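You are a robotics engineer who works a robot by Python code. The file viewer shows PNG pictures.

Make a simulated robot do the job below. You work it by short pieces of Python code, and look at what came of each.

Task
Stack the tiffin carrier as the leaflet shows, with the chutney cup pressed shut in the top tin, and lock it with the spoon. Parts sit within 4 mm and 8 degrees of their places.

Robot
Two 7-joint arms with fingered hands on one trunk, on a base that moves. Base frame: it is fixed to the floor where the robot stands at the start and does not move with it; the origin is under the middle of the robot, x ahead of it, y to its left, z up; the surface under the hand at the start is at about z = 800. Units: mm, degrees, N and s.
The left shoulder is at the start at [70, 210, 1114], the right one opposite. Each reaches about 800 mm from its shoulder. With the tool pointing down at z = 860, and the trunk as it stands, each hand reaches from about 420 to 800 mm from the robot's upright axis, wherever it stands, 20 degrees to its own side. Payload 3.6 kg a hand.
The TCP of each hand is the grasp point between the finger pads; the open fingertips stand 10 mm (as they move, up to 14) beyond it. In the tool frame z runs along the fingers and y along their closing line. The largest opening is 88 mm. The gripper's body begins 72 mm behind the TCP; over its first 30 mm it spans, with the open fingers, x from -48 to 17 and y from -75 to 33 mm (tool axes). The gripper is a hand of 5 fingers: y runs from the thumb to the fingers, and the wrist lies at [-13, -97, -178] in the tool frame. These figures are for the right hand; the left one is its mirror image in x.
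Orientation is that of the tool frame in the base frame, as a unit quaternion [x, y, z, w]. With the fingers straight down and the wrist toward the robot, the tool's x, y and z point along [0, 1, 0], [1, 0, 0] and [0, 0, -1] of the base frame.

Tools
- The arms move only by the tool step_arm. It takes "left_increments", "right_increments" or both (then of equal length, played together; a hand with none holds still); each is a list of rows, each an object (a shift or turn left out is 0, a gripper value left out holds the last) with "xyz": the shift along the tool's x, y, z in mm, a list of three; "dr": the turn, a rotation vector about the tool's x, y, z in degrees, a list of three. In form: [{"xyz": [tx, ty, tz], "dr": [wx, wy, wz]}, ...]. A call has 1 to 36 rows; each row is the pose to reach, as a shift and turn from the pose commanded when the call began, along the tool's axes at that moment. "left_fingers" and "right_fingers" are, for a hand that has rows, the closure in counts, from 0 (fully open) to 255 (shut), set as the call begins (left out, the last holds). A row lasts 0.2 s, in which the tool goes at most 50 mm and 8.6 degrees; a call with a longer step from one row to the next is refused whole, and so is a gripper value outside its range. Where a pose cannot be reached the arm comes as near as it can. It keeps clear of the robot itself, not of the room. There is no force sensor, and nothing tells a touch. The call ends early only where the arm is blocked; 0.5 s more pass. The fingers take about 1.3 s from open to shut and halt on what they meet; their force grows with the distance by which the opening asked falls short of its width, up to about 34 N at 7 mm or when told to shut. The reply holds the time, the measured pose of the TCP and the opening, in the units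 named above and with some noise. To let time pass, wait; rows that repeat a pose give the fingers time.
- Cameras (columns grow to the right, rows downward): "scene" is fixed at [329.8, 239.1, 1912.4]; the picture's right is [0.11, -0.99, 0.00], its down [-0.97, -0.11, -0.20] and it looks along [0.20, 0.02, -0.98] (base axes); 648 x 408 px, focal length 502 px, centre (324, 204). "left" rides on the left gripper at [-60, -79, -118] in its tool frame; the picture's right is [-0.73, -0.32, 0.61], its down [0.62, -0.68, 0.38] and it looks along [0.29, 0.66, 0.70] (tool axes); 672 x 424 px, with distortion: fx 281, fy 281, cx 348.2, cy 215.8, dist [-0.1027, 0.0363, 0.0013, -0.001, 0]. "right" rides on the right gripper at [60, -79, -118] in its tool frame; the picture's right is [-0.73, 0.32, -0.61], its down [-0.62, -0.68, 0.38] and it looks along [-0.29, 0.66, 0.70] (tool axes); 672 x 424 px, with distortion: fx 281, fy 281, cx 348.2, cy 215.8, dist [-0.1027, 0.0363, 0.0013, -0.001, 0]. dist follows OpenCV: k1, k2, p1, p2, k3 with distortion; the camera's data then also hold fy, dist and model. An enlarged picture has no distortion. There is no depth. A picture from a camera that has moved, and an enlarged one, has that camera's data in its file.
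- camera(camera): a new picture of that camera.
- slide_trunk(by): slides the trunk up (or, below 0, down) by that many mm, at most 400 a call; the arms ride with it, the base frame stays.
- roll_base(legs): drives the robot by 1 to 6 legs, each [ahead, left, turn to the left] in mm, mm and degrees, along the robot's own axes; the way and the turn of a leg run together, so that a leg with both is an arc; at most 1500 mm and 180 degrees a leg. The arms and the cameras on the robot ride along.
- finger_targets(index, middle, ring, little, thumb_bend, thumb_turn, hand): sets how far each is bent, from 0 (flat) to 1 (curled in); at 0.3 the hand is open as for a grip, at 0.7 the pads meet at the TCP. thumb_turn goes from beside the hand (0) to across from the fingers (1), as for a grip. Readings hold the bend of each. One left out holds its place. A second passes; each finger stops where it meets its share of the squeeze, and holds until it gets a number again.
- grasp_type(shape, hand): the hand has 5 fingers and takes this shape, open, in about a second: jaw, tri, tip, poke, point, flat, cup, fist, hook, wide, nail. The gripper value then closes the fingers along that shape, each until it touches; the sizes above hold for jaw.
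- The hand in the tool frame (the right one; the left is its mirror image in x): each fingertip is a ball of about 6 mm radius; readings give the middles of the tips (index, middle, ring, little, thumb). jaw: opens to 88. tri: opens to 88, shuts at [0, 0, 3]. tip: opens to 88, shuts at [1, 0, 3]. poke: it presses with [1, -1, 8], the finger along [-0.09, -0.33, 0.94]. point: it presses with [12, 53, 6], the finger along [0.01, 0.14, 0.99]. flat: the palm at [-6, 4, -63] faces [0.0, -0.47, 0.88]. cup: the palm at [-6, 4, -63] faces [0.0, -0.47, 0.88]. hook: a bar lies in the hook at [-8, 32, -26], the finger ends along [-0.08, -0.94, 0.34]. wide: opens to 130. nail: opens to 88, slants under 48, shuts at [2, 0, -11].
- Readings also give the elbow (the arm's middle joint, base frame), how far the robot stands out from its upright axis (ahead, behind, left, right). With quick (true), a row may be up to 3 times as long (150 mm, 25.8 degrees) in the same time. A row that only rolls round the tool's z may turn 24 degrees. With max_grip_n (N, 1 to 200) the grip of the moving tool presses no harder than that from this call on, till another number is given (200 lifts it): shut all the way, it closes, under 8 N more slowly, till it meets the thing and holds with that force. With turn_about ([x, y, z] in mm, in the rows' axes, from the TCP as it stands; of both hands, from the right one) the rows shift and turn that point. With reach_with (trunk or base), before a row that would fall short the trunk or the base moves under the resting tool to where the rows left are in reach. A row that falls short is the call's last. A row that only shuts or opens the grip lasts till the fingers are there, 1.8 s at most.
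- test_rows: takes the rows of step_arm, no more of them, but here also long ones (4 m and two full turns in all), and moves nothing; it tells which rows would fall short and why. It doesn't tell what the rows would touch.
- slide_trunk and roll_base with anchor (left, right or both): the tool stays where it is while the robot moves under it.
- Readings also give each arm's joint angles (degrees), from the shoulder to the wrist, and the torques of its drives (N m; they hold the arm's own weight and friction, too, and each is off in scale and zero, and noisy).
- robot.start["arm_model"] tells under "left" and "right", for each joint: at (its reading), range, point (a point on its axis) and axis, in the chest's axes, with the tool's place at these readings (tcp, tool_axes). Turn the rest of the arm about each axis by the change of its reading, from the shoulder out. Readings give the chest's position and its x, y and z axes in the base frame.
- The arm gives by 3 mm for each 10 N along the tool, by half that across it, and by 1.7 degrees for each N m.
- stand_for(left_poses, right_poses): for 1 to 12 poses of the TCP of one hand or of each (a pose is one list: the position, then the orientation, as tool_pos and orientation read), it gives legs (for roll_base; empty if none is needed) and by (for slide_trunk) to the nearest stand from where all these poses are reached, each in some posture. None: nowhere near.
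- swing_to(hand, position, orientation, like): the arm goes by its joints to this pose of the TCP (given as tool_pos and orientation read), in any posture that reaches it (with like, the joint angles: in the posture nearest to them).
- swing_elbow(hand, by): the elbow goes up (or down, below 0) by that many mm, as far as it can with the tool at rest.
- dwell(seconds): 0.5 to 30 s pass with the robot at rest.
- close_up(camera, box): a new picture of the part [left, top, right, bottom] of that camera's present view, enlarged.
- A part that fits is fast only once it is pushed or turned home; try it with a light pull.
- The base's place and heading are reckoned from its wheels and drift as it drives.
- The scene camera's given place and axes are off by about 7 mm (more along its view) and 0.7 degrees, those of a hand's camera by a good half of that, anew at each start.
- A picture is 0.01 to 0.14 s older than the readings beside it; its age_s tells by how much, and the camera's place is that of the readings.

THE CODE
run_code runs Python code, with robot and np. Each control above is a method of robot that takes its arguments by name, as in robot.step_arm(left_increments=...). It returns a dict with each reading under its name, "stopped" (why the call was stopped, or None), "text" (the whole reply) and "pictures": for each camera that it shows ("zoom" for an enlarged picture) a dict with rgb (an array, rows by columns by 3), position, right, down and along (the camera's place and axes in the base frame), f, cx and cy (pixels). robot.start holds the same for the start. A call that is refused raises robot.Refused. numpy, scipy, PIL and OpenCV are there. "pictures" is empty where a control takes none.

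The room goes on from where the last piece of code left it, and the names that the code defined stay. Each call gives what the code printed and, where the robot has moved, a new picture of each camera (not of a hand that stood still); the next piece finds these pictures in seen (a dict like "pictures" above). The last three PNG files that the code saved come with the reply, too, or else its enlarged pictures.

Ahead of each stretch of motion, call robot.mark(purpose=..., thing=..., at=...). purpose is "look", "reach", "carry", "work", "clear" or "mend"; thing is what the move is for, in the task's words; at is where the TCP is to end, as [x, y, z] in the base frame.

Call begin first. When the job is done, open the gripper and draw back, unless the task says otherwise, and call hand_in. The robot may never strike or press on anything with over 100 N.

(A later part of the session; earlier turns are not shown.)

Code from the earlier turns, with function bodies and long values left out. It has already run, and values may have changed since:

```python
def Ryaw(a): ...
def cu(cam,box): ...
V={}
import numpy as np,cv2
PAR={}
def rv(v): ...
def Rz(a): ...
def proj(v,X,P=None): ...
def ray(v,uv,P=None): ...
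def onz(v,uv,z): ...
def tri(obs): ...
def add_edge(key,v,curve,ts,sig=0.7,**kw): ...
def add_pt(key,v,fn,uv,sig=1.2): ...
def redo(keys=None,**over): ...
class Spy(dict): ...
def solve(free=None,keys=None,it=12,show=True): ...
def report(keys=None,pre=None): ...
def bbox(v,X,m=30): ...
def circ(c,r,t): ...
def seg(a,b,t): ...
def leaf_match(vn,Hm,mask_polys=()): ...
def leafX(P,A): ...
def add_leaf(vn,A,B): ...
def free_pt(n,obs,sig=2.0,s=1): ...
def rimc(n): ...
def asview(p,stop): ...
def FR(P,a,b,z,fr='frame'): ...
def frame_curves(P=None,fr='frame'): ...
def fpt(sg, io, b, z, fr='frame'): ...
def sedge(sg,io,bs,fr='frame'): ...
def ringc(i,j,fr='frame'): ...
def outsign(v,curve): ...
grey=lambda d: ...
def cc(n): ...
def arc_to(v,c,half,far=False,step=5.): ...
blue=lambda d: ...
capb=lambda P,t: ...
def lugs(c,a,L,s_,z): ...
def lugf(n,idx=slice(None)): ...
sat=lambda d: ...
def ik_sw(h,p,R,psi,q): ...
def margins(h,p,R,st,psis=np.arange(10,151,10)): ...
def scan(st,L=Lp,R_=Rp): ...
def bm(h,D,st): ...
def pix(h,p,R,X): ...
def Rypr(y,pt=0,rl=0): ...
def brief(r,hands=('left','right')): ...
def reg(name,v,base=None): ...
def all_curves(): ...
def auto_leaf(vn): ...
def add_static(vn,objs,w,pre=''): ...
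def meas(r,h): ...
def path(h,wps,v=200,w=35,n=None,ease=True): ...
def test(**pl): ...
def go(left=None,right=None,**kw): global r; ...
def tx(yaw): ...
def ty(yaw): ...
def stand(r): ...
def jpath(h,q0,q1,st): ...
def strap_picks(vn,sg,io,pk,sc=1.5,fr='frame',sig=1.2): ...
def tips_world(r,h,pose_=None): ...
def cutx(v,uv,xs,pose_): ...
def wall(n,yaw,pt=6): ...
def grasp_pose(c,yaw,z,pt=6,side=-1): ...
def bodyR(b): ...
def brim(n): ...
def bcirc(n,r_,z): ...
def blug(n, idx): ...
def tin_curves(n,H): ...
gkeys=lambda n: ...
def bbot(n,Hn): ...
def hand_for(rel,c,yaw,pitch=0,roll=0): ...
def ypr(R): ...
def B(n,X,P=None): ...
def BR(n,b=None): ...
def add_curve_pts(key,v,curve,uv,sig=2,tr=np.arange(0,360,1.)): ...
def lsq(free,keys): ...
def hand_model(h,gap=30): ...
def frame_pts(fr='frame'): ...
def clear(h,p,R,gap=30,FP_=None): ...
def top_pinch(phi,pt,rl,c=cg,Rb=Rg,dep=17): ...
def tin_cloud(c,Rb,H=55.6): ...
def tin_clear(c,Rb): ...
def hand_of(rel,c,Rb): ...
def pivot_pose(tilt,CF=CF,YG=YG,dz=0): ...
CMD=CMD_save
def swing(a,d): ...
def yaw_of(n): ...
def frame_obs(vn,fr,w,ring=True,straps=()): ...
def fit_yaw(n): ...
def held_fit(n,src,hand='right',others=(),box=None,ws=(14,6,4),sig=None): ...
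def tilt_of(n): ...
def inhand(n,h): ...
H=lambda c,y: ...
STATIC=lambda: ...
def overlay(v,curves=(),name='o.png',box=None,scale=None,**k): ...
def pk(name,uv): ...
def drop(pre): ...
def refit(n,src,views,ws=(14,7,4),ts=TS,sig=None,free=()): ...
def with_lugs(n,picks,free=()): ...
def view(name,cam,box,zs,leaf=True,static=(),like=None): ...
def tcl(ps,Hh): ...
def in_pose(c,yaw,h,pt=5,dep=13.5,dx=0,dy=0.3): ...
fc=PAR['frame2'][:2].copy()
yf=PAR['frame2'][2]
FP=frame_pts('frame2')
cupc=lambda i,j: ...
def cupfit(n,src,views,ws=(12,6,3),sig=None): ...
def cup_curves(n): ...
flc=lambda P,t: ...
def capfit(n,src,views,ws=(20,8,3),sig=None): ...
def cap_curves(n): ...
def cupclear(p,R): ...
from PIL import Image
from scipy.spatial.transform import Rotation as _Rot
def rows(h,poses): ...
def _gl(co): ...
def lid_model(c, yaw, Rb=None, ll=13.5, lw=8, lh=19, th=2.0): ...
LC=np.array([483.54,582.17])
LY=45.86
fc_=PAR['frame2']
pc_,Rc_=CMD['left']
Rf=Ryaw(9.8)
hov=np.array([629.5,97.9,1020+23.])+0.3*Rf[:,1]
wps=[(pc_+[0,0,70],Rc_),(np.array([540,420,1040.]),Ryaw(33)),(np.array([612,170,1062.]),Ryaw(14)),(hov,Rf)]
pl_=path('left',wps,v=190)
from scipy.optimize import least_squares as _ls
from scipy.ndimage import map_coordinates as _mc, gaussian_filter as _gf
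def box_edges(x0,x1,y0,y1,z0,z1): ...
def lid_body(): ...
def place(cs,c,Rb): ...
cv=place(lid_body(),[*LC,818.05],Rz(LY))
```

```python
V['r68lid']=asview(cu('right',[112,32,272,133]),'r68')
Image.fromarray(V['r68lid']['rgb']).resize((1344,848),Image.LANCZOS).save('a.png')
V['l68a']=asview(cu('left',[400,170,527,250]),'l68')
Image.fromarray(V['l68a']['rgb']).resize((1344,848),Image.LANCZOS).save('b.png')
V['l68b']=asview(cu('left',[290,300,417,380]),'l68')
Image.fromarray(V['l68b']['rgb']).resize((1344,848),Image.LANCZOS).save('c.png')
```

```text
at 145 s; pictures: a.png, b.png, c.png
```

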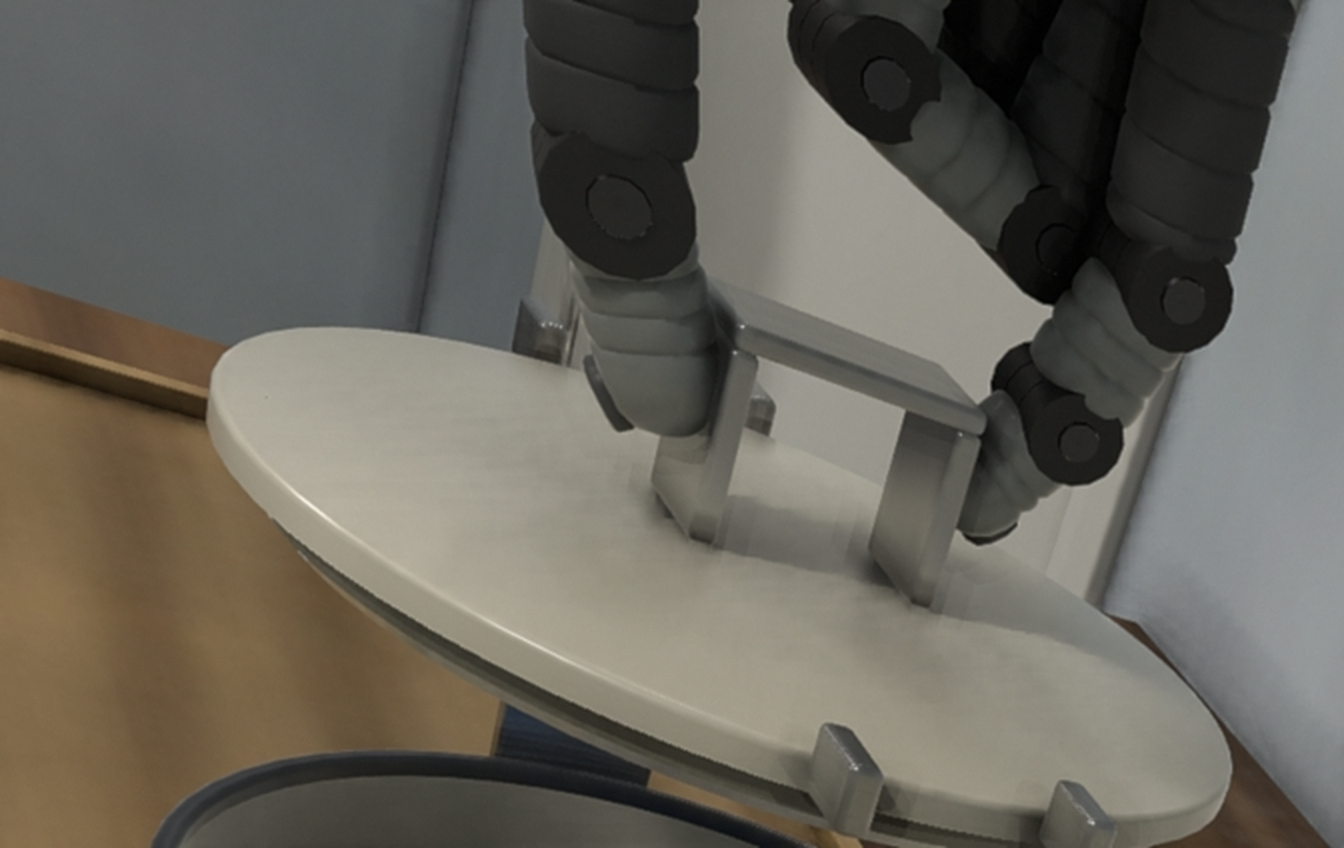

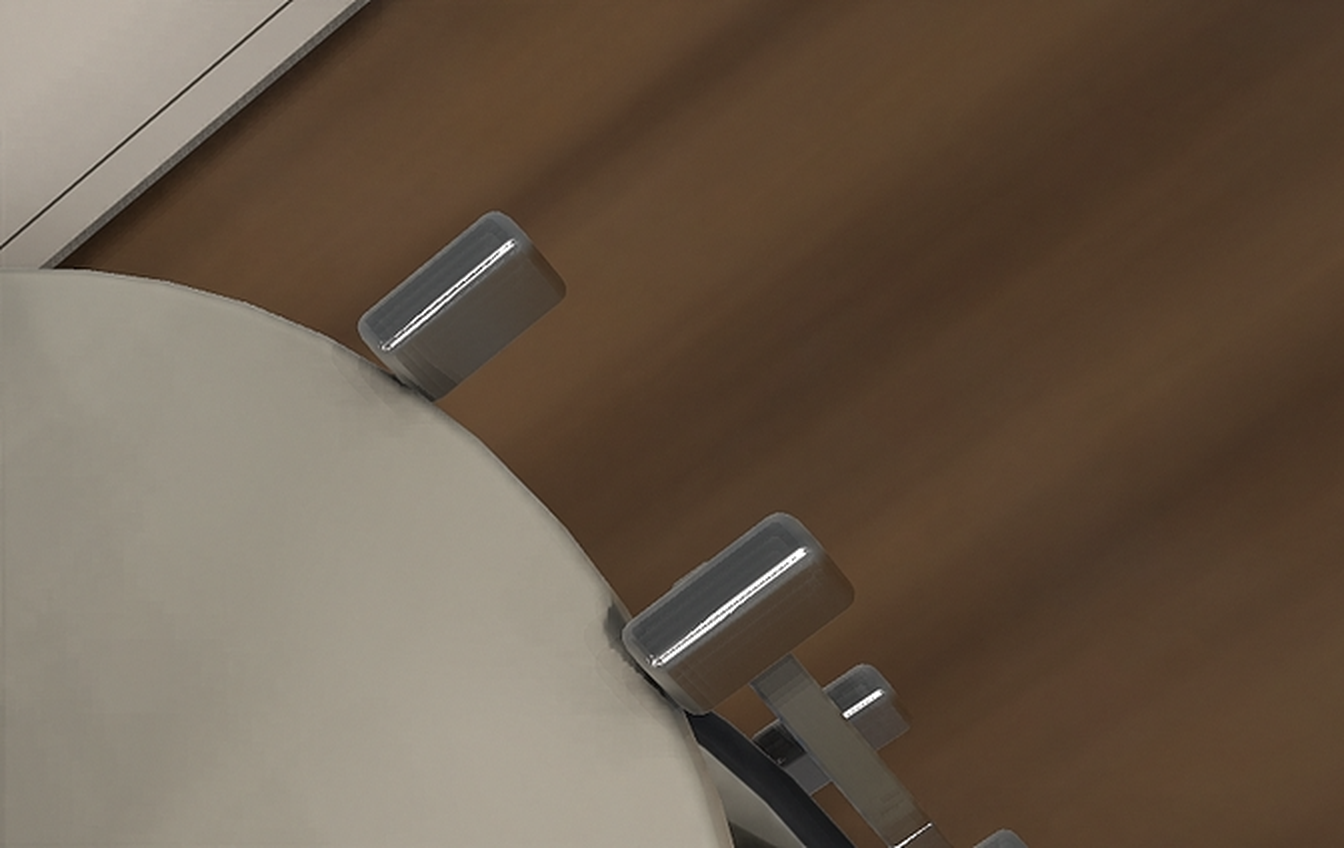

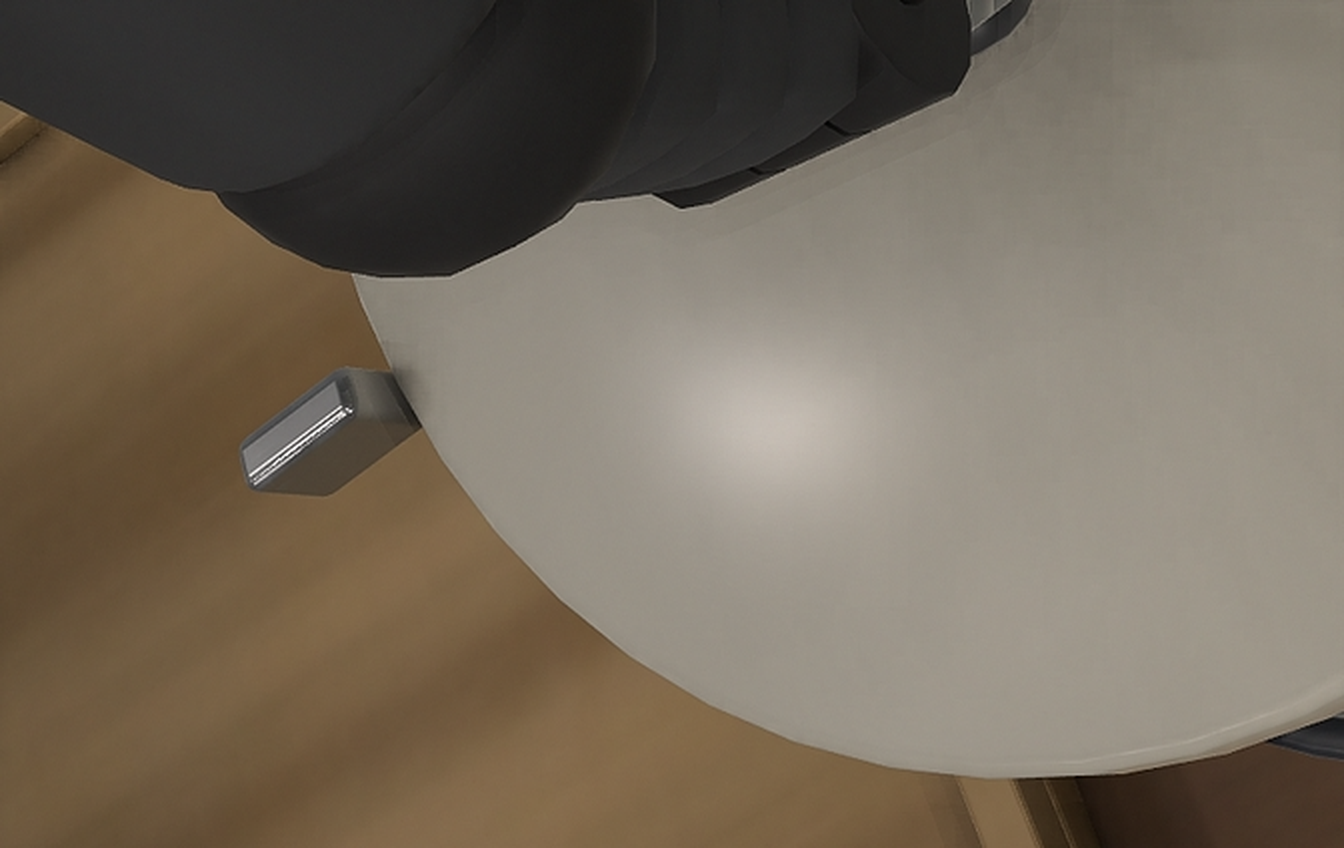

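```python
def fit_body(c0,Rb0,pobs,cobs=(),prior=None):
    def pose_(x): return np.asarray(c0)+x[:3], _Rot.from_rotvec(np.radians(x[3:6])).as_matrix()@Rb0
    def res(x):
        c,Rb=pose_(x); o=[]
        for v,X,uv in pobs:
            v=V[v]; Xw=c+Rb@np.asarray(X,float); k=np.linalg.norm(Xw-v['position'])/v['f']
            o+=list((proj(v,Xw[None])[0]-np.asarray(uv,float))*k)
        for v,C,uvs in cobs:
            v=V[v]; Cw=c+C@Rb.T; U=proj(v,Cw); k=np.linalg.norm(Cw.mean(0)-v['position'])/v['f']
            for uv in np.asarray(uvs,float):
                A,Bq=U[:-1],U[1:]; D=Bq-A; t=np.clip(((uv-A)*D).sum(1)/(D*D).sum(1),0,1); d=np.linalg.norm(A+t[:,None]*D-uv,axis=1); i=d.argmin()
                n=np.array([-D[i,1],D[i,0]])/np.linalg.norm(D[i]); o.append(k*((uv-A[i])@n))
        if prior is not None: o+=list(x/np.asarray(prior)*0.2)
        return np.array(o)
    s=_ls(res,np.zeros(6),diff_step=None,x_scale=1.0,loss='soft_l1',f_scale=0.4)
    c,Rb=pose_(s.x); print('res',np.round(s.fun,2)); return c,Rb
def yrp(Rb): # yaw, pitch (about y), roll (about x) of a body
    return np.round(_Rot.from_matrix(Rb).as_euler('ZYX',degrees=True),2)
h2=lambda *a: np.array(a,float)/2
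LT=lambda sx,sy:(sx*12.8,sy*58.3,3.3)
a_=np.radians(np.arange(0,361,2)); LCIRC=np.c_[54.74*np.cos(a_),54.74*np.sin(a_),0*a_]
pobs=[('l68a',LT(1,-1),h2(439,283)),('l68a',LT(-1,-1),h2(719,591)),('l68b',LT(-1,1),h2(297,430)),
      ('r68lid',LT(-1,-1),h2(853,748)),('r68lid',LT(1,-1),h2(1087,803)),('r68lid',LT(-1,1),h2(543,314)),
      ('r68lid',(-13.6,-7.5,27.3),h2(738,322)),('r68lid',(13.6,-7.5,27.3),h2(988,413)),('r68lid',(13.6,7.5,27.3),h2(938,363))]
cobs=[('r68lid',LCIRC,h2((300,327),(420,333),(212,380),(1100,608),(1215,722))),('l68b',LCIRC,h2((352,275),(430,440),(560,598),(790,738))),('l68a',LCIRC,h2((200,290),(330,340),(520,480),(600,580)))]
cL,RL=fit_body([629.5,97.9,1020],Rz(9.8),pobs,cobs)
print(cL,yrp(RL))
cv=place(lid_body(),cL,RL)
overlay(V['l68'],cv,'a.png',bbox(V['l68'],cv,20)); overlay(V['r68'],cv,'b.png',bbox(V['r68'],cv,20))
# frame check in these views
cv=frame_curves(fr='frame2'); overlay(V['r68'],cv,'c.png',bbox(V['r68'],[x[x[:,2]>960] for x in cv if (x[:,2]>960).any()],40))
```

```text
res [-0.43  0.03 -0.48 -0.07  0.64 -0.6  -0.47  0.05 -0.4   0.02 -0.49  0.3   0.21  0.22 -0.67  0.1  -0.08  0.2  -0.99 -0.62 -0.09 -0.08 -0.48 -0.24 -0.06  0.15
  0.51 -0.39 -0.33  0.01  0.14]
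[ 629.71   97.57 1021.69] [11.4   0.46 -0.75]
at 145 s; pictures: a.png, b.png, c.png
```

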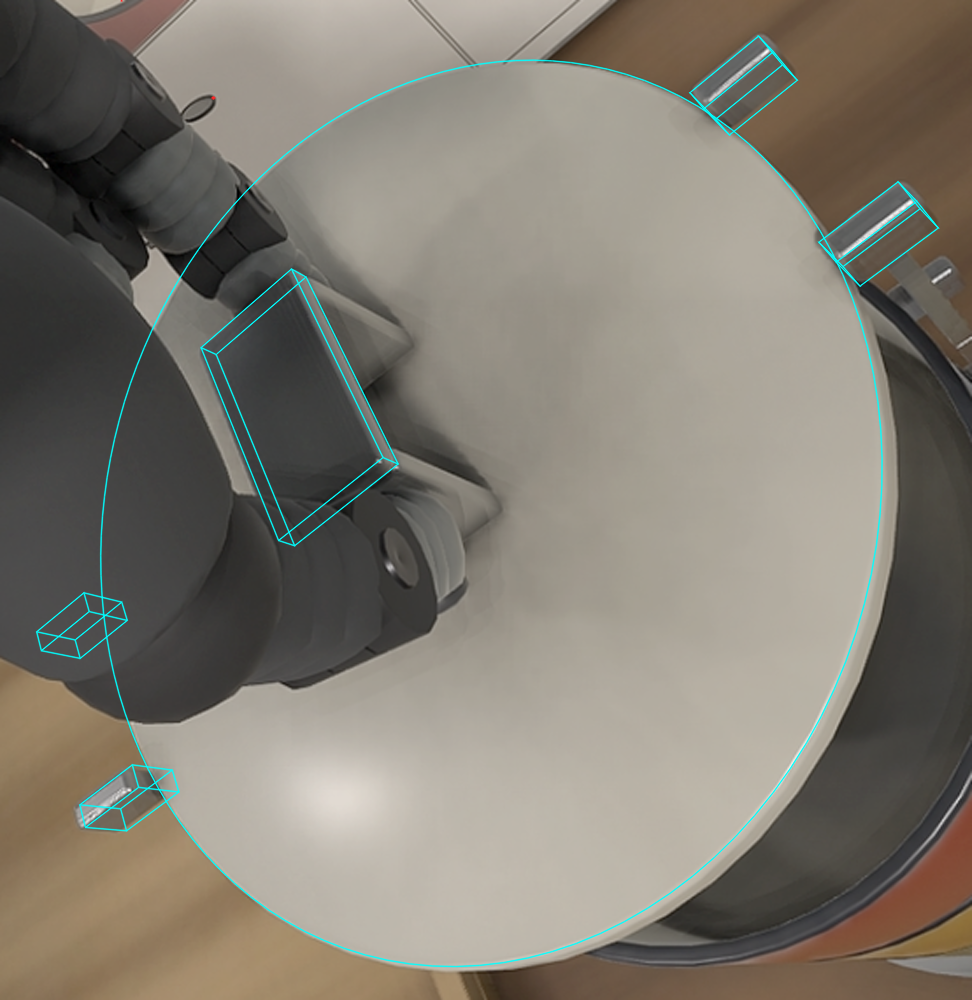

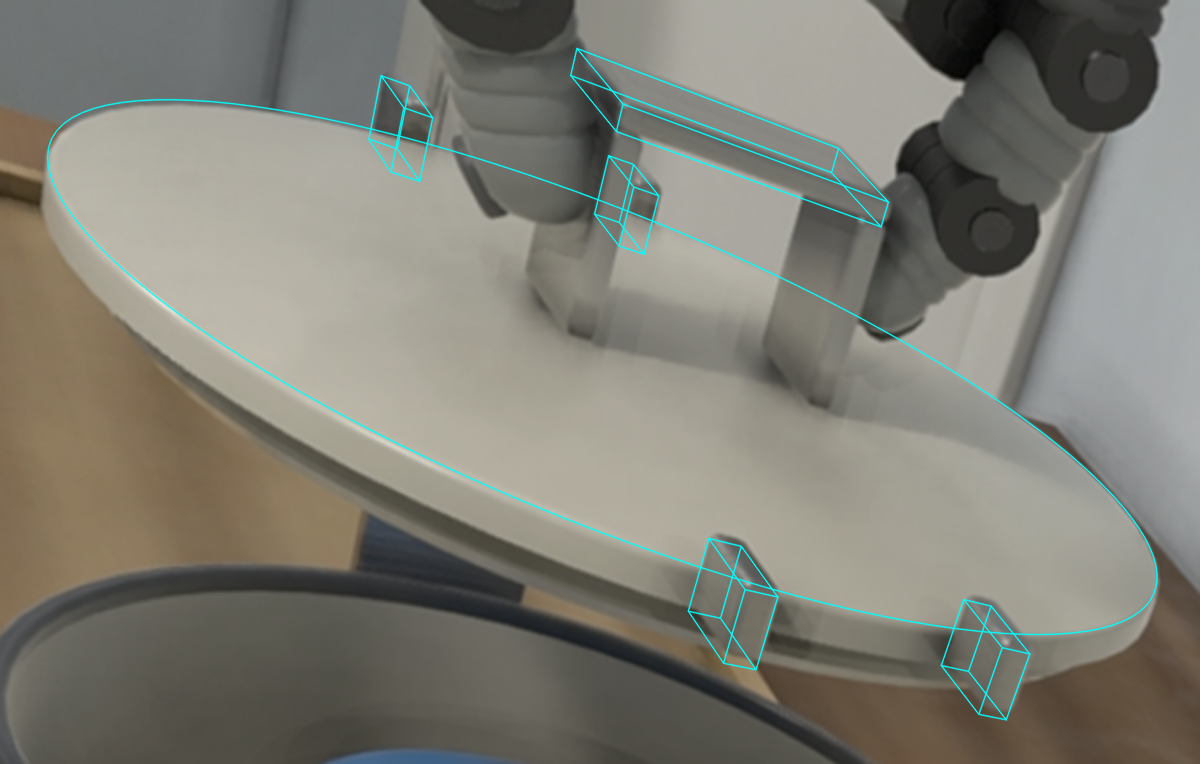

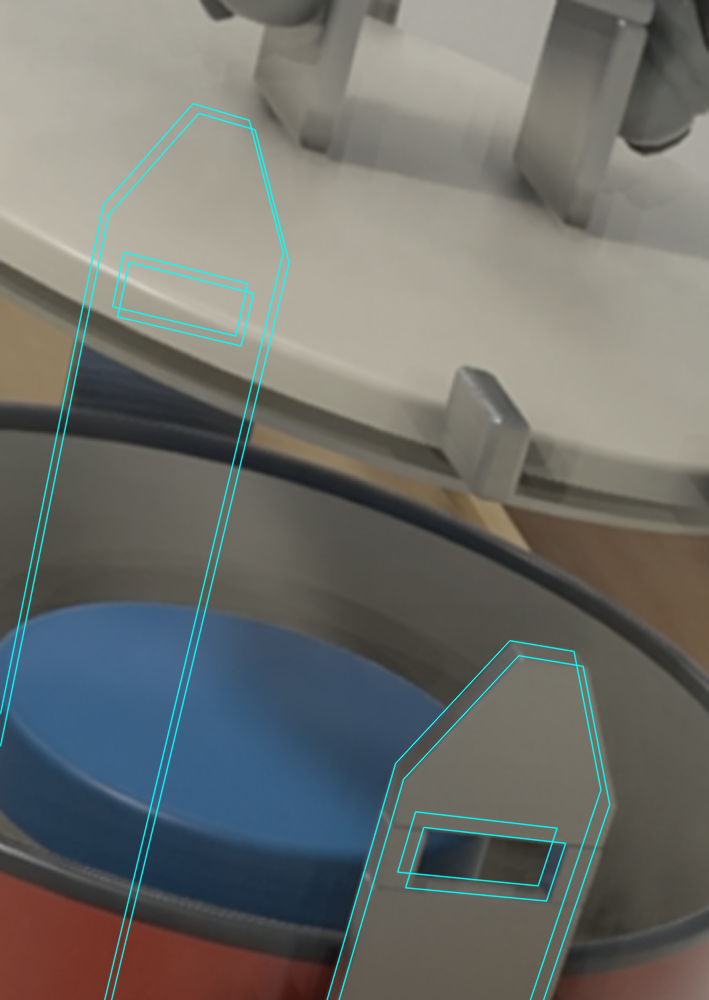

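```python
def relof(c,Rb,h):
    p_,R_=CMD[h]; return (R_.T@(np.asarray(c)-p_),R_.T@Rb)
def handfor(rl,c,Rb):
    R_=Rb@rl[1].T; return (np.asarray(c,float)-R_@rl[0],R_)
relL=relof(cL,RL,'left')
FC=np.array([629.45,97.78])
HL=lambda z,d=(0,0): handfor(relL,[*(FC+d),z],Rz(9.8))
pl_=path('left',[HL(1008),HL(977)],v=35)
for p_,R_ in pl_: print(p_,ypr(R_),clear('left',p_,R_,24))
go(left=pl_)
view('r69','right',[60,40,440,320],3.5,like='r29')
view('l69','left',[240,0,600,424],2.8)
cv=place(lid_body(),[*FC,977],Rz(9.8))
overlay(V['l69'],cv,'a.png',bbox(V['l69'],cv,20)); overlay(V['r69'],cv,'b.png',bbox(V['r69'],cv,40))
```

```text
[ 629.69   97.92 1039.28] [ 9.36 -0.12  0.21] (56, 229, 271)
[ 629.55   97.88 1033.18] [ 8.65 -0.32  0.55] (52, 223, 268)
[ 629.45   97.86 1026.41] [ 8.19 -0.44  0.76] (49, 216, 265)
[ 629.42   97.85 1019.64] [ 8.19 -0.44  0.76] (46, 209, 262)
[ 629.42   97.85 1012.87] [ 8.19 -0.44  0.76] (43, 202, 258)
[ 629.42   97.85 1006.1 ] [ 8.19 -0.44  0.76] (37, 195, 255)
[ 629.42   97.85 1001.02] [ 8.19 -0.44  0.76] (33, 190, 253)
[629.42  97.85 998.31] [ 8.19 -0.44  0.76] (31, 188, 251)
t 146.9 stopped None
left [629.5, 98.2, 998.7] ypr [ 8.27 -0.56  0.94] gap 23.4 q [98.0, -1.6, -103.9, 81.6, 61.4, -74.5, 89.2] 
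   tq [14.97, 1.85, 4.57, -0.99, -0.55, 0.01, 0.1] tips [[-1.3, 17.0, 3.0], [7.3, -2.4, -49.3], [21.3, -2.9, -54.9], [30.8, -5.0, -59.2], [-1.0, -17.7, 2.0]] bend [0.6, 1.0, 1.0, 1.0, 0.59, 1.0]
robot [68.0, 121.8, 9.6] chest [74.1, 120.7, 1201.2]
   err left [0.08 0.35 0.39] [ 0.19 -0.09  0.08]
leaf r69 75
leaf r69 79
r69 [-0.04  0.36  0.11  0.   -0.02  0.04]
leaf_r69 n158 0.05
leaf l69 82
leaf l69 84
l69 [ 0.51 -0.15 -0.06  0.09 -0.01 -0.09]
leaf_l69 n168 0.06
at 147 s; pictures: scene, left, a.png, b.png
```

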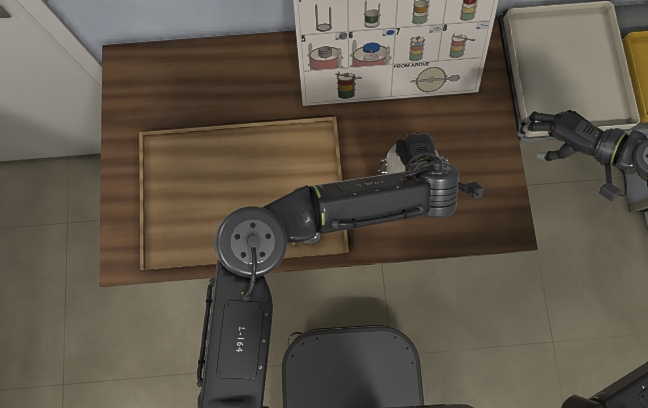

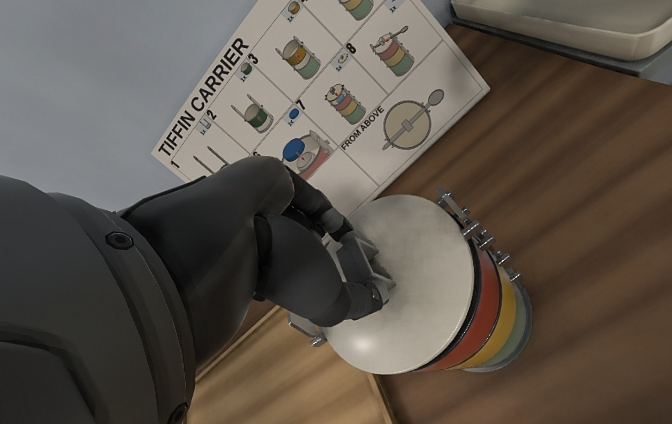

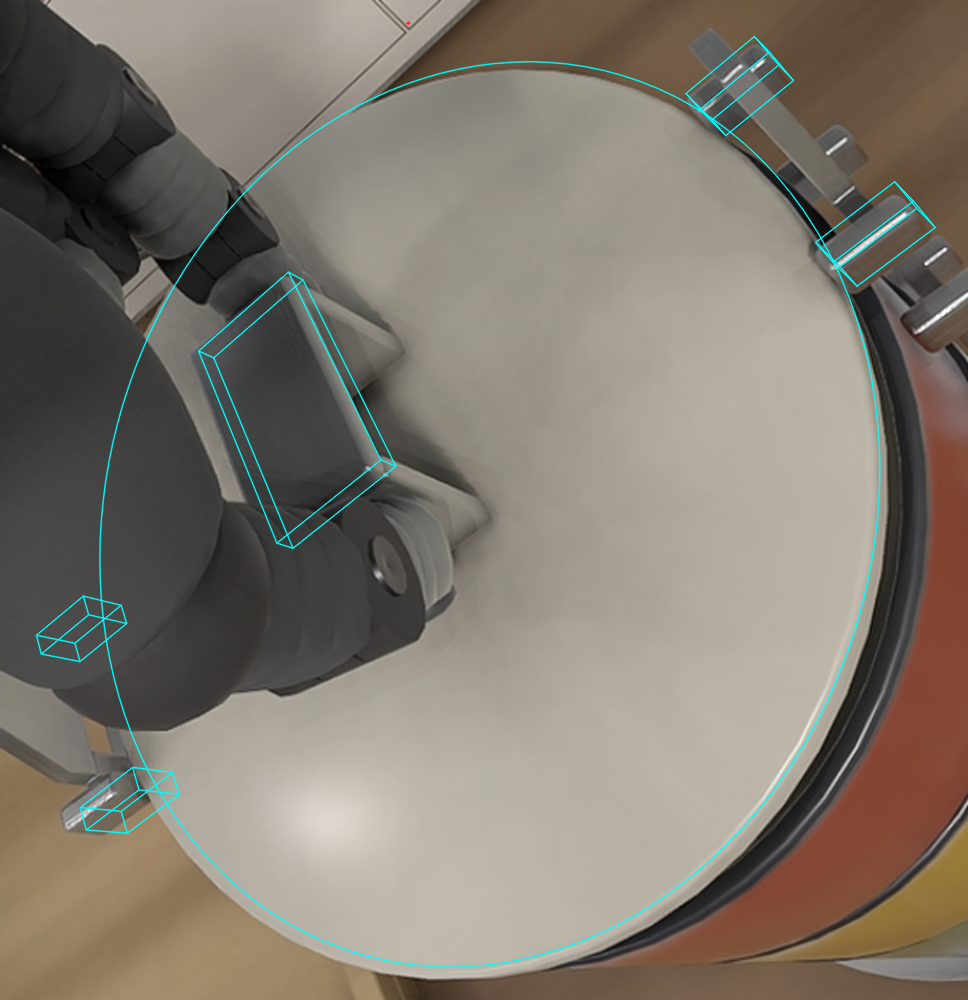

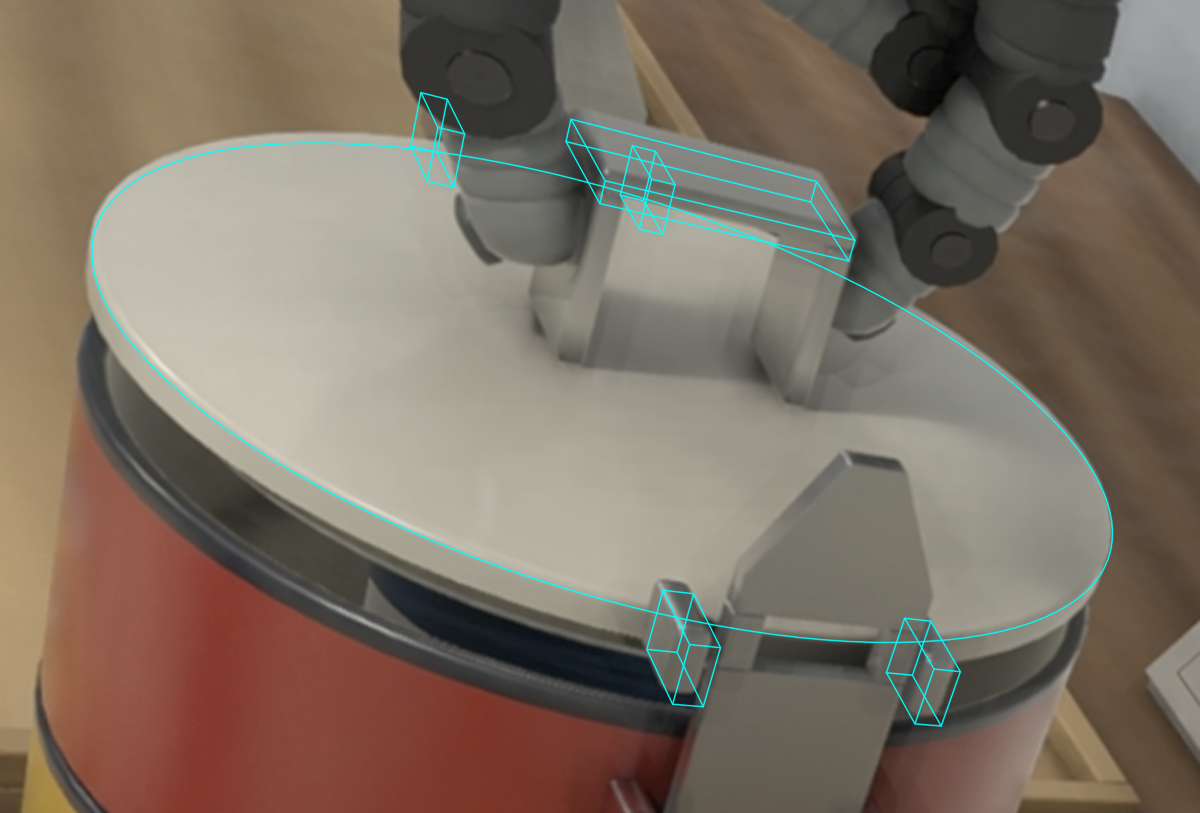

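```python
d_=np.array([-0.2,-1.2])
go(left=path('left',[HL(973.5,d_),HL(966.3,d_)],v=14))
view('r70','right',[60,40,440,320],3.5,like='r29')
view('l70','left',[240,0,600,424],2.8)
cv=place(lid_body(),[*FC,968.5],Rz(9.8))
overlay(V['l70'],cv,'a.png',bbox(V['l70'],cv,40)); overlay(V['r70'],cv,'b.png',bbox(V['r70'],cv,40))
```

```text
t 148.3 stopped None
left [628.5, 95.3, 989.2] ypr [ 8.27 -0.56  0.94] gap 23.4 q [93.5, -1.6, -101.2, 81.0, 56.9, -76.5, 88.3] 
   tq [13.48, 0.4, 3.87, -0.8, -0.28, 0.16, 0.06] tips [[-1.3, 17.0, 3.0], [7.3, -2.4, -49.3], [21.3, -2.9, -54.9], [30.8, -5.0, -59.2], [-1.0, -17.7, 2.0]] bend [0.6, 1.0, 1.0, 1.0, 0.59, 1.0]
robot [68.0, 121.8, 9.6] chest [72.8, 120.8, 1206.7]
   err left [-0.72 -1.35  1.59] [ 0.19 -0.09  0.08]
leaf r70 77
leaf r70 80
r70 [-0.01  0.47  0.09 -0.   -0.02  0.04]
leaf_r70 n160 0.05
leaf l70 78
leaf l70 81
l70 [-0.59  0.51  0.42  0.04 -0.01  0.05]
leaf_l70 n162 0.07
at 148 s; pictures: scene, left, a.png, b.png
```

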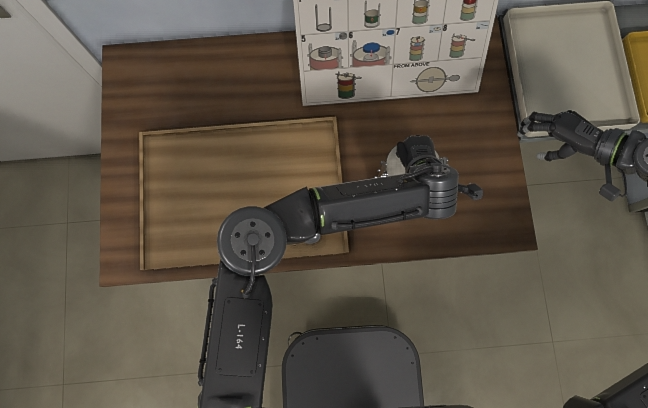

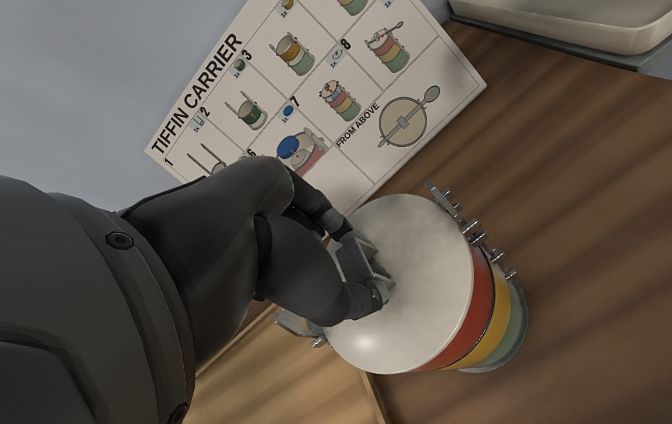

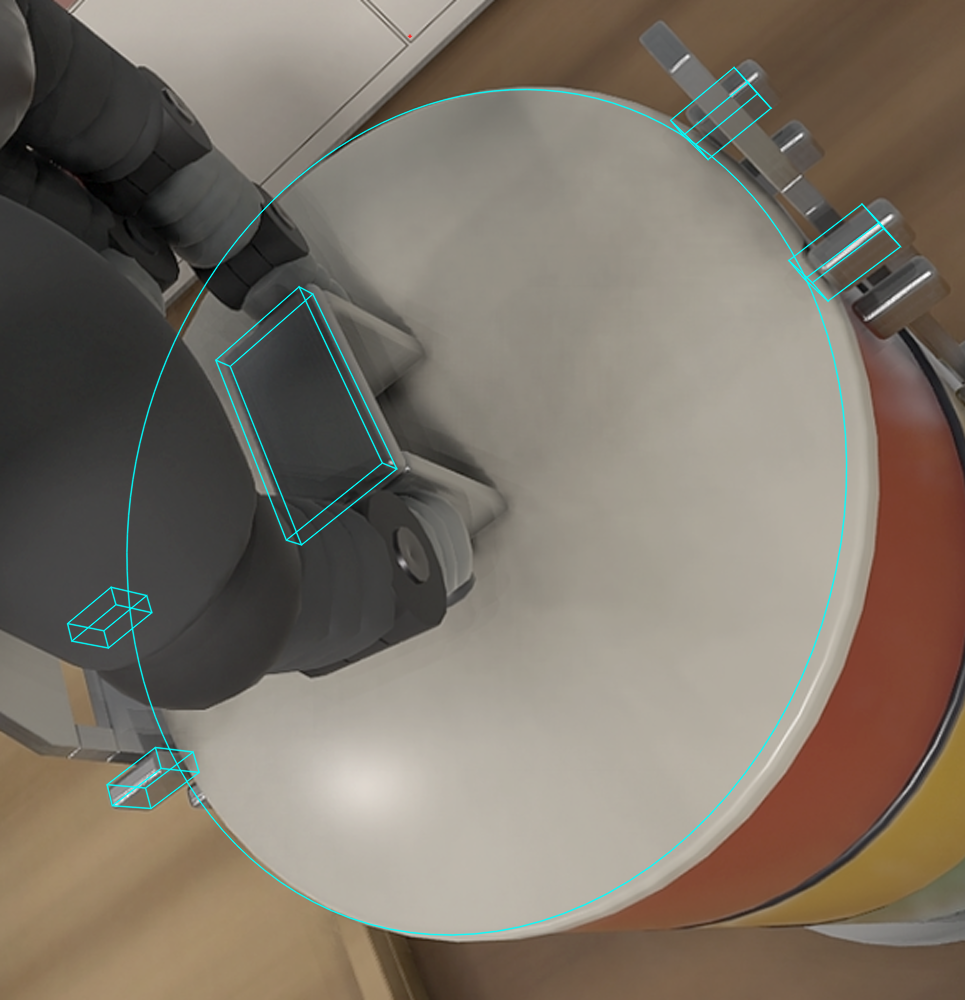

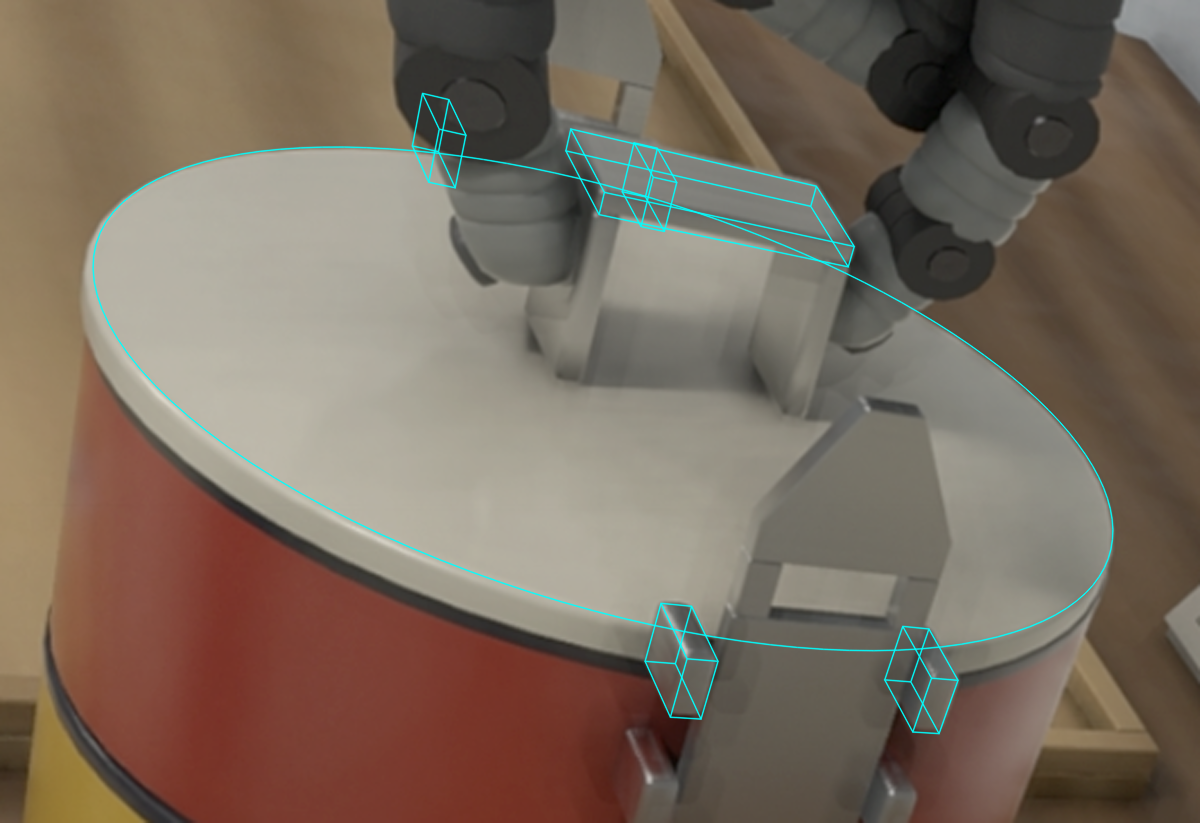

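```python
S_,R_v=V['s66sp'],V['r66sp']
prs={'tip+':((95,454),(481,109)),'tip-':((95,474),(447,103)),'sh+':((152,433),(508,146)),'sh-':((155,484),(425,124)),
     'restA+':((398,359),(603,290)),'restA-':((405,522),(337,243)),'restB+':((831,324),(628,531)),'restB-':((839,484),(337,491))}
for k_,(a_,b_) in prs.items(): print(k_,tri([(S_,h2(*a_)),(R_v,h2(*b_))]))
for z in (822,824,826):
    print(z,[onz(S_,h2(*q),z) for q in [(95,464),(950,392),(1180,374),(1062,302),(1066,464)]])
Image.fromarray(V['l22s']['rgb']).resize((1344,848),Image.LANCZOS).save('a.png')
print({k:v for k,v in V['l22s'].items() if k in('position','f')})
z1=robot.close_up(camera='left',box=[350,70,470,165]); Image.fromarray(z1['pictures']['zoom']['rgb']).resize((1344,848),Image.LANCZOS).save('b.png')
V['l70leaf']=asview(z1['pictures']['zoom'],'l70')
```

```text
tip+ (array([457.38, 464.66, 823.99]), [0.38, 0.38])
tip- (array([453.61, 464.15, 823.63]), [0.22, 0.22])
sh+ (array([462.37, 455.02, 822.89]), [0.27, 0.27])
sh- (array([453.03, 452.96, 823.73]), [0.29, 0.29])
restA+ (array([480.87, 412.2 , 821.25]), [0.11, 0.11])
restA- (array([451.64, 407.1 , 820.17]), [0.53, 0.53])
restB+ (array([496.09, 333.72, 820.47]), [0.18, 0.18])
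restB- (array([467.06, 328.79, 819.67]), [0.39, 0.39])
822 [array([455.41, 464.69, 822.  ]), array([485.47, 310.25, 822.  ]), array([493.33, 268.54, 822.  ]), array([504.33, 291.66, 822.  ]), array([474.52, 287.53, 822.  ])]
824 [array([455.18, 464.28, 824.  ]), array([485.18, 310.12, 824.  ]), array([493.03, 268.5 , 824.  ]), array([504.01, 291.56, 824.  ]), array([474.25, 287.44, 824.  ])]
826 [array([454.95, 463.88, 826.  ]), array([484.9, 310. , 826. ]), array([492.73, 268.45, 826.  ]), array([503.69, 291.47, 826.  ]), array([473.98, 287.36, 826.  ])]
{'position': array([ 465.3,  294.2, 1002.2]), 'f': 1124}
at 148 s; pictures: a.png, b.png
```

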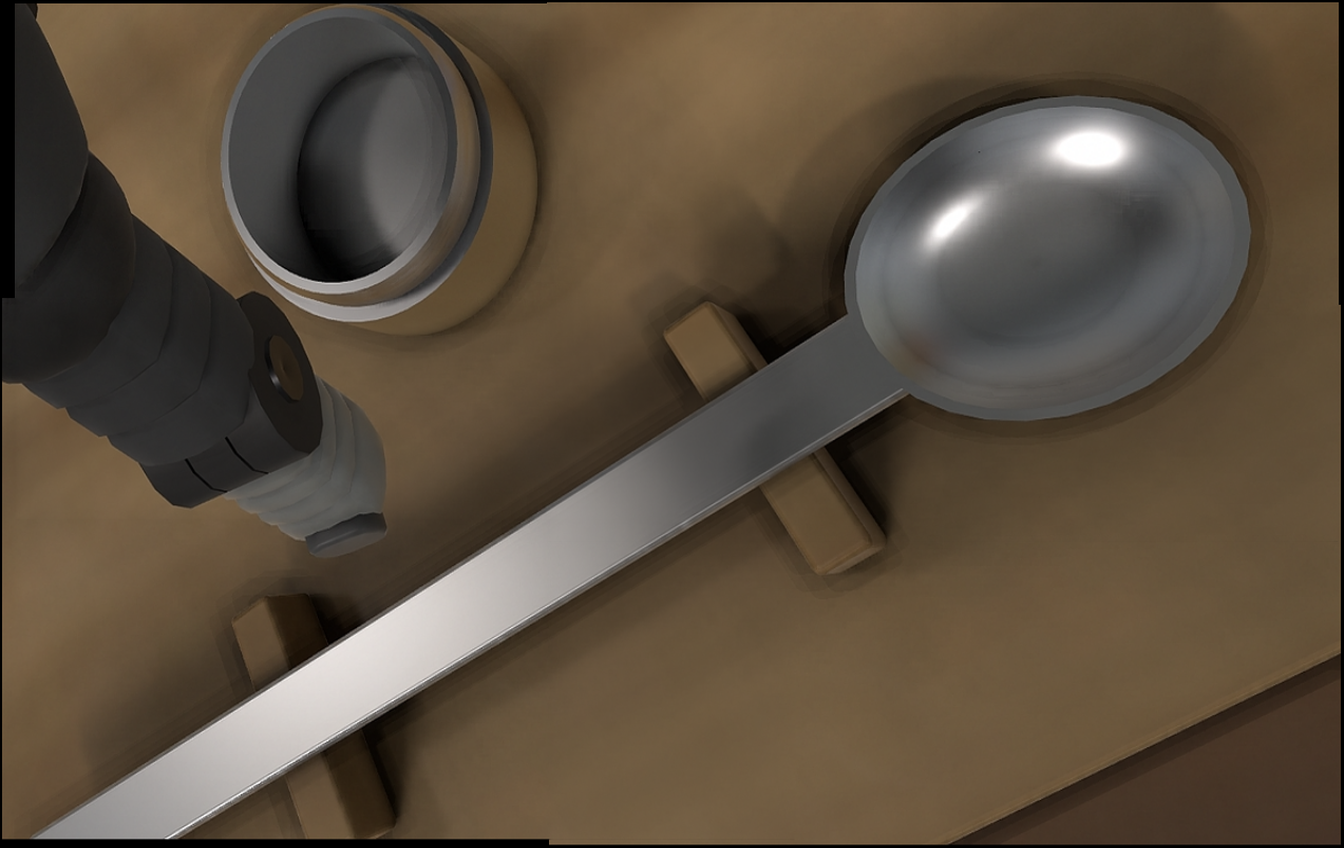

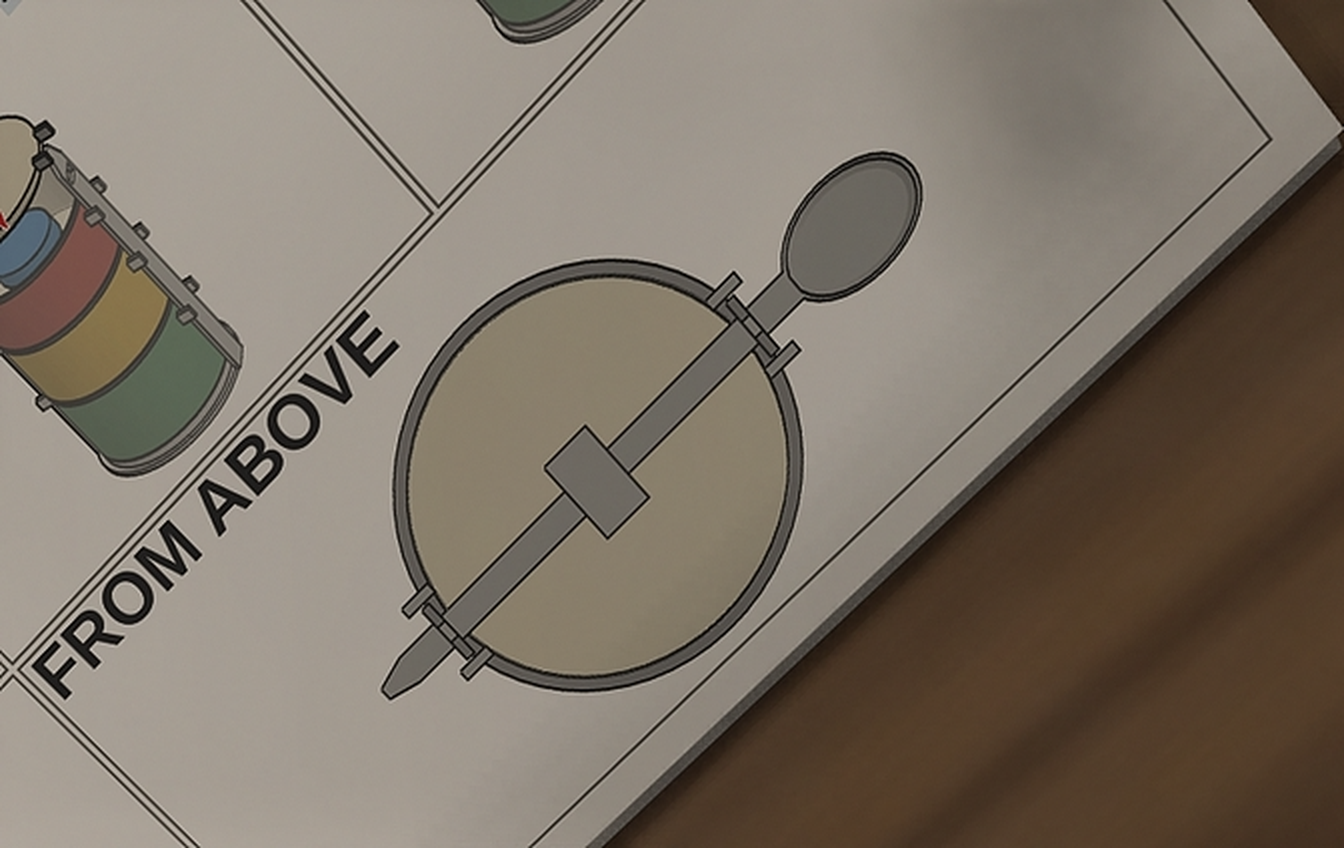

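```python
uvs=np.array([[1250,100],[1900,100],[1250,380]],float)
try: Lp=np.array([np.ravel(leafX(PAR,u)) for u in uvs])
except Exception as e: Lp=leafX(PAR,uvs)
nL=np.cross(Lp[1]-Lp[0],Lp[2]-Lp[0]); nL/=np.linalg.norm(nL); print(Lp,nL)
def onleaf(v,uv):
    o,d=ray(v,np.asarray(uv,float)); d=np.ravel(d); return o+d*((Lp[0]-o)@nL)/(d@nL)
vl=V['l70leaf']
cen=onleaf(vl,h2(597,482)); tipl=onleaf(vl,h2(386,692)); ex=cen-tipl; ex/=np.linalg.norm(ex); ey=np.cross(nL,ex)
if ey[2]<0: ey=-ey
sc=10.
uu,vv=np.meshgrid(np.arange(-600,800)/sc,-np.arange(-400,400)/sc)
Xw=cen+uu[...,None]*ex+vv[...,None]*ey
U=proj(vl,Xw.reshape(-1,3))
im=np.stack([_mc(vl['rgb'][...,c].astype(float),[U[:,1],U[:,0]],order=3) for c in range(3)],-1).reshape(800,1400,3).clip(0,255).astype(np.uint8)
Image.fromarray(im).save('a.png')
g=im.astype(float).mean(2)
from scipy.signal import find_peaks
for rowy in (400,385,415):
    pr=g[rowy-2:rowy+3].mean(0); pk_,_=find_peaks(-pr,prominence=12); print(rowy,(pk_-600)/sc)
pr=g[:,700:706].mean(1); pk_,_=find_peaks(-pr,prominence=12); print('col',(400-pk_)/sc)
pr=g[:,597:603].mean(1); pk_,_=find_peaks(-pr,prominence=12); print('col0',(400-pk_)/sc)
```

```text
[[ 936.18  141.82  967.82]
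 [ 989.55 -209.77  942.95]
 [ 851.17  111.94  813.19]] [ 0.85  0.16 -0.5 ]
400 [-48.7 -35.6 -34.8 -33.9 -33.  -32.2  -4.5  -3.8   4.7   6.5  11.8  33.2  34.2  35.   35.8  43.1  65.6  66.4  67.3]
385 [-48.2 -45.2 -34.8 -34.  -33.  -32.2  -4.5  -3.7   4.7   5.6  33.2  34.2  35.   35.8  43.1  65.   66.3  67.2]
415 [-45.8 -35.6 -34.7 -33.1 -28.1  -4.5  -3.7   4.7   5.6  33.3  35.   43.3  65.1  66.1  67. ]
col [ 33.1  32.3  30.9   4.1   3.2   2.4  -2.2 -28.7 -29.8 -30.7 -32.2 -36.4 -37.3]
col0 [ 34.7  33.9  32.5   9.4   8.5  -6.8  -7.6 -30.4 -31.4 -32.3 -33.7 -36.4 -37.3]
at 148 s; pictures: a.png
```

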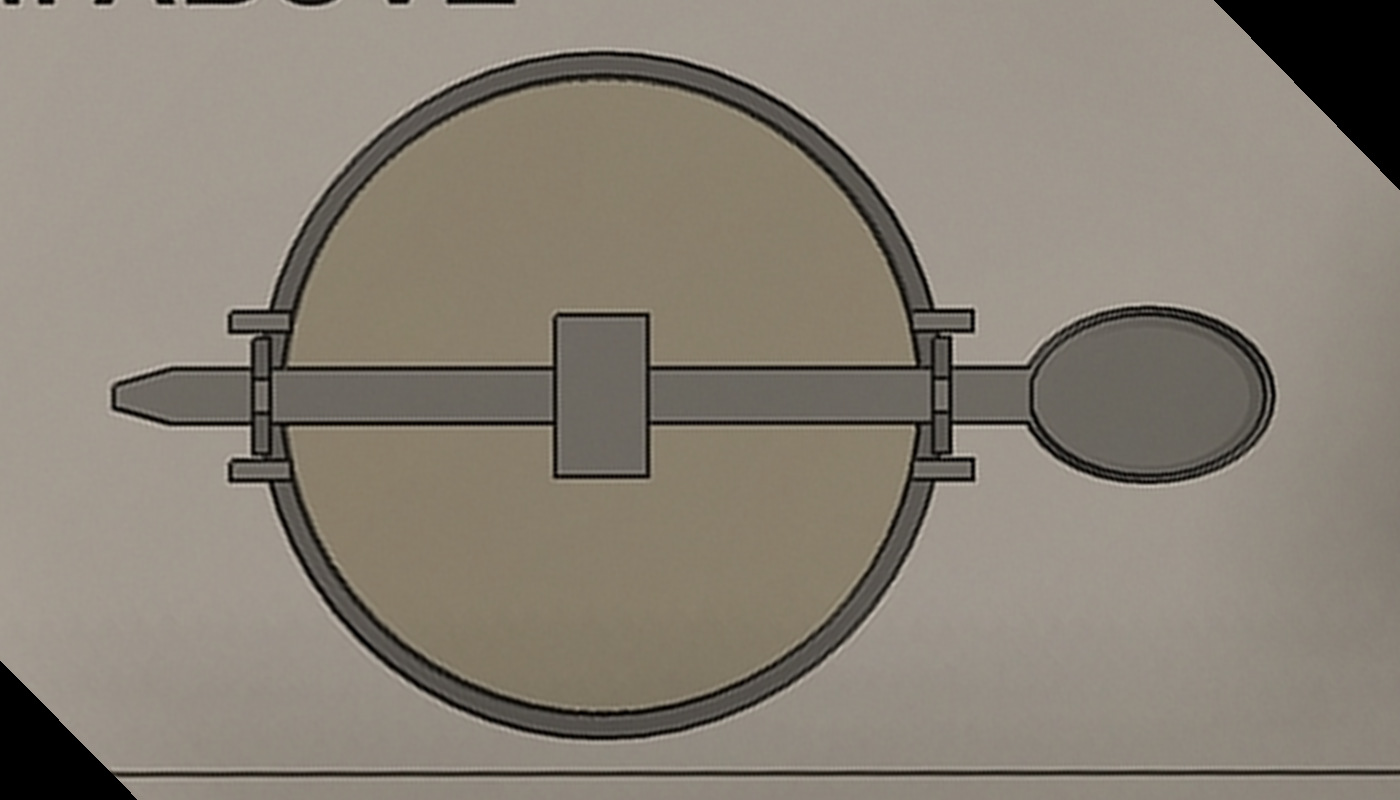

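```python
print(V['l22s']['rgb'].shape)
# spoon body: origin at the tip (top face), +x toward the bowl, z up
SPD=dict(w=4.75,th=3.0,L=158.,ba=21.,bb=15.,bz=1.0,bs=178.7,tw=2.0,tl=10.5)
def spoon_body(d=SPD):
    w,th,L,tw,tl=d['w'],d['th'],d['L'],d['tw'],d['tl']
    top=np.array([[L+1,w,0],[tl,w,0],[0,tw,0],[0,-tw,0],[tl,-w,0],[L+1,-w,0]],float)
    a=np.radians(np.arange(0,361,4))
    return [top,top-[0,0,th],np.c_[d['bs']+d['ba']*np.cos(a),d['bb']*np.sin(a),d['bz']+0*a]]
def rest_body(s,hl=15,hw=4.2,zt=-3,zb=-15.3): return box_edges(s-hw,s+hw,-hl,hl,zb,zt)
ySp=np.degrees(np.arctan2(268.5-464.28,493.03-455.18)); print(ySp)
cS=np.array([455.3,464.4,823.4]); RS=Rz(ySp)
cv=place(spoon_body()+rest_body(59.5)+rest_body(139.3),cS,RS)
hh,ww=V['l22s']['rgb'].shape[:2]
overlay(V['l22s'],cv,'a.png',[0,0,ww,hh],1344/ww); overlay(S_,cv,'b.png',[0,100,648,300],2); overlay(R_v,cv,'c.png',[130,30,370,400],3)
```

```text
(740, 1273, 3)
-79.05804027858403
at 148 s; pictures: a.png, b.png, c.png
```

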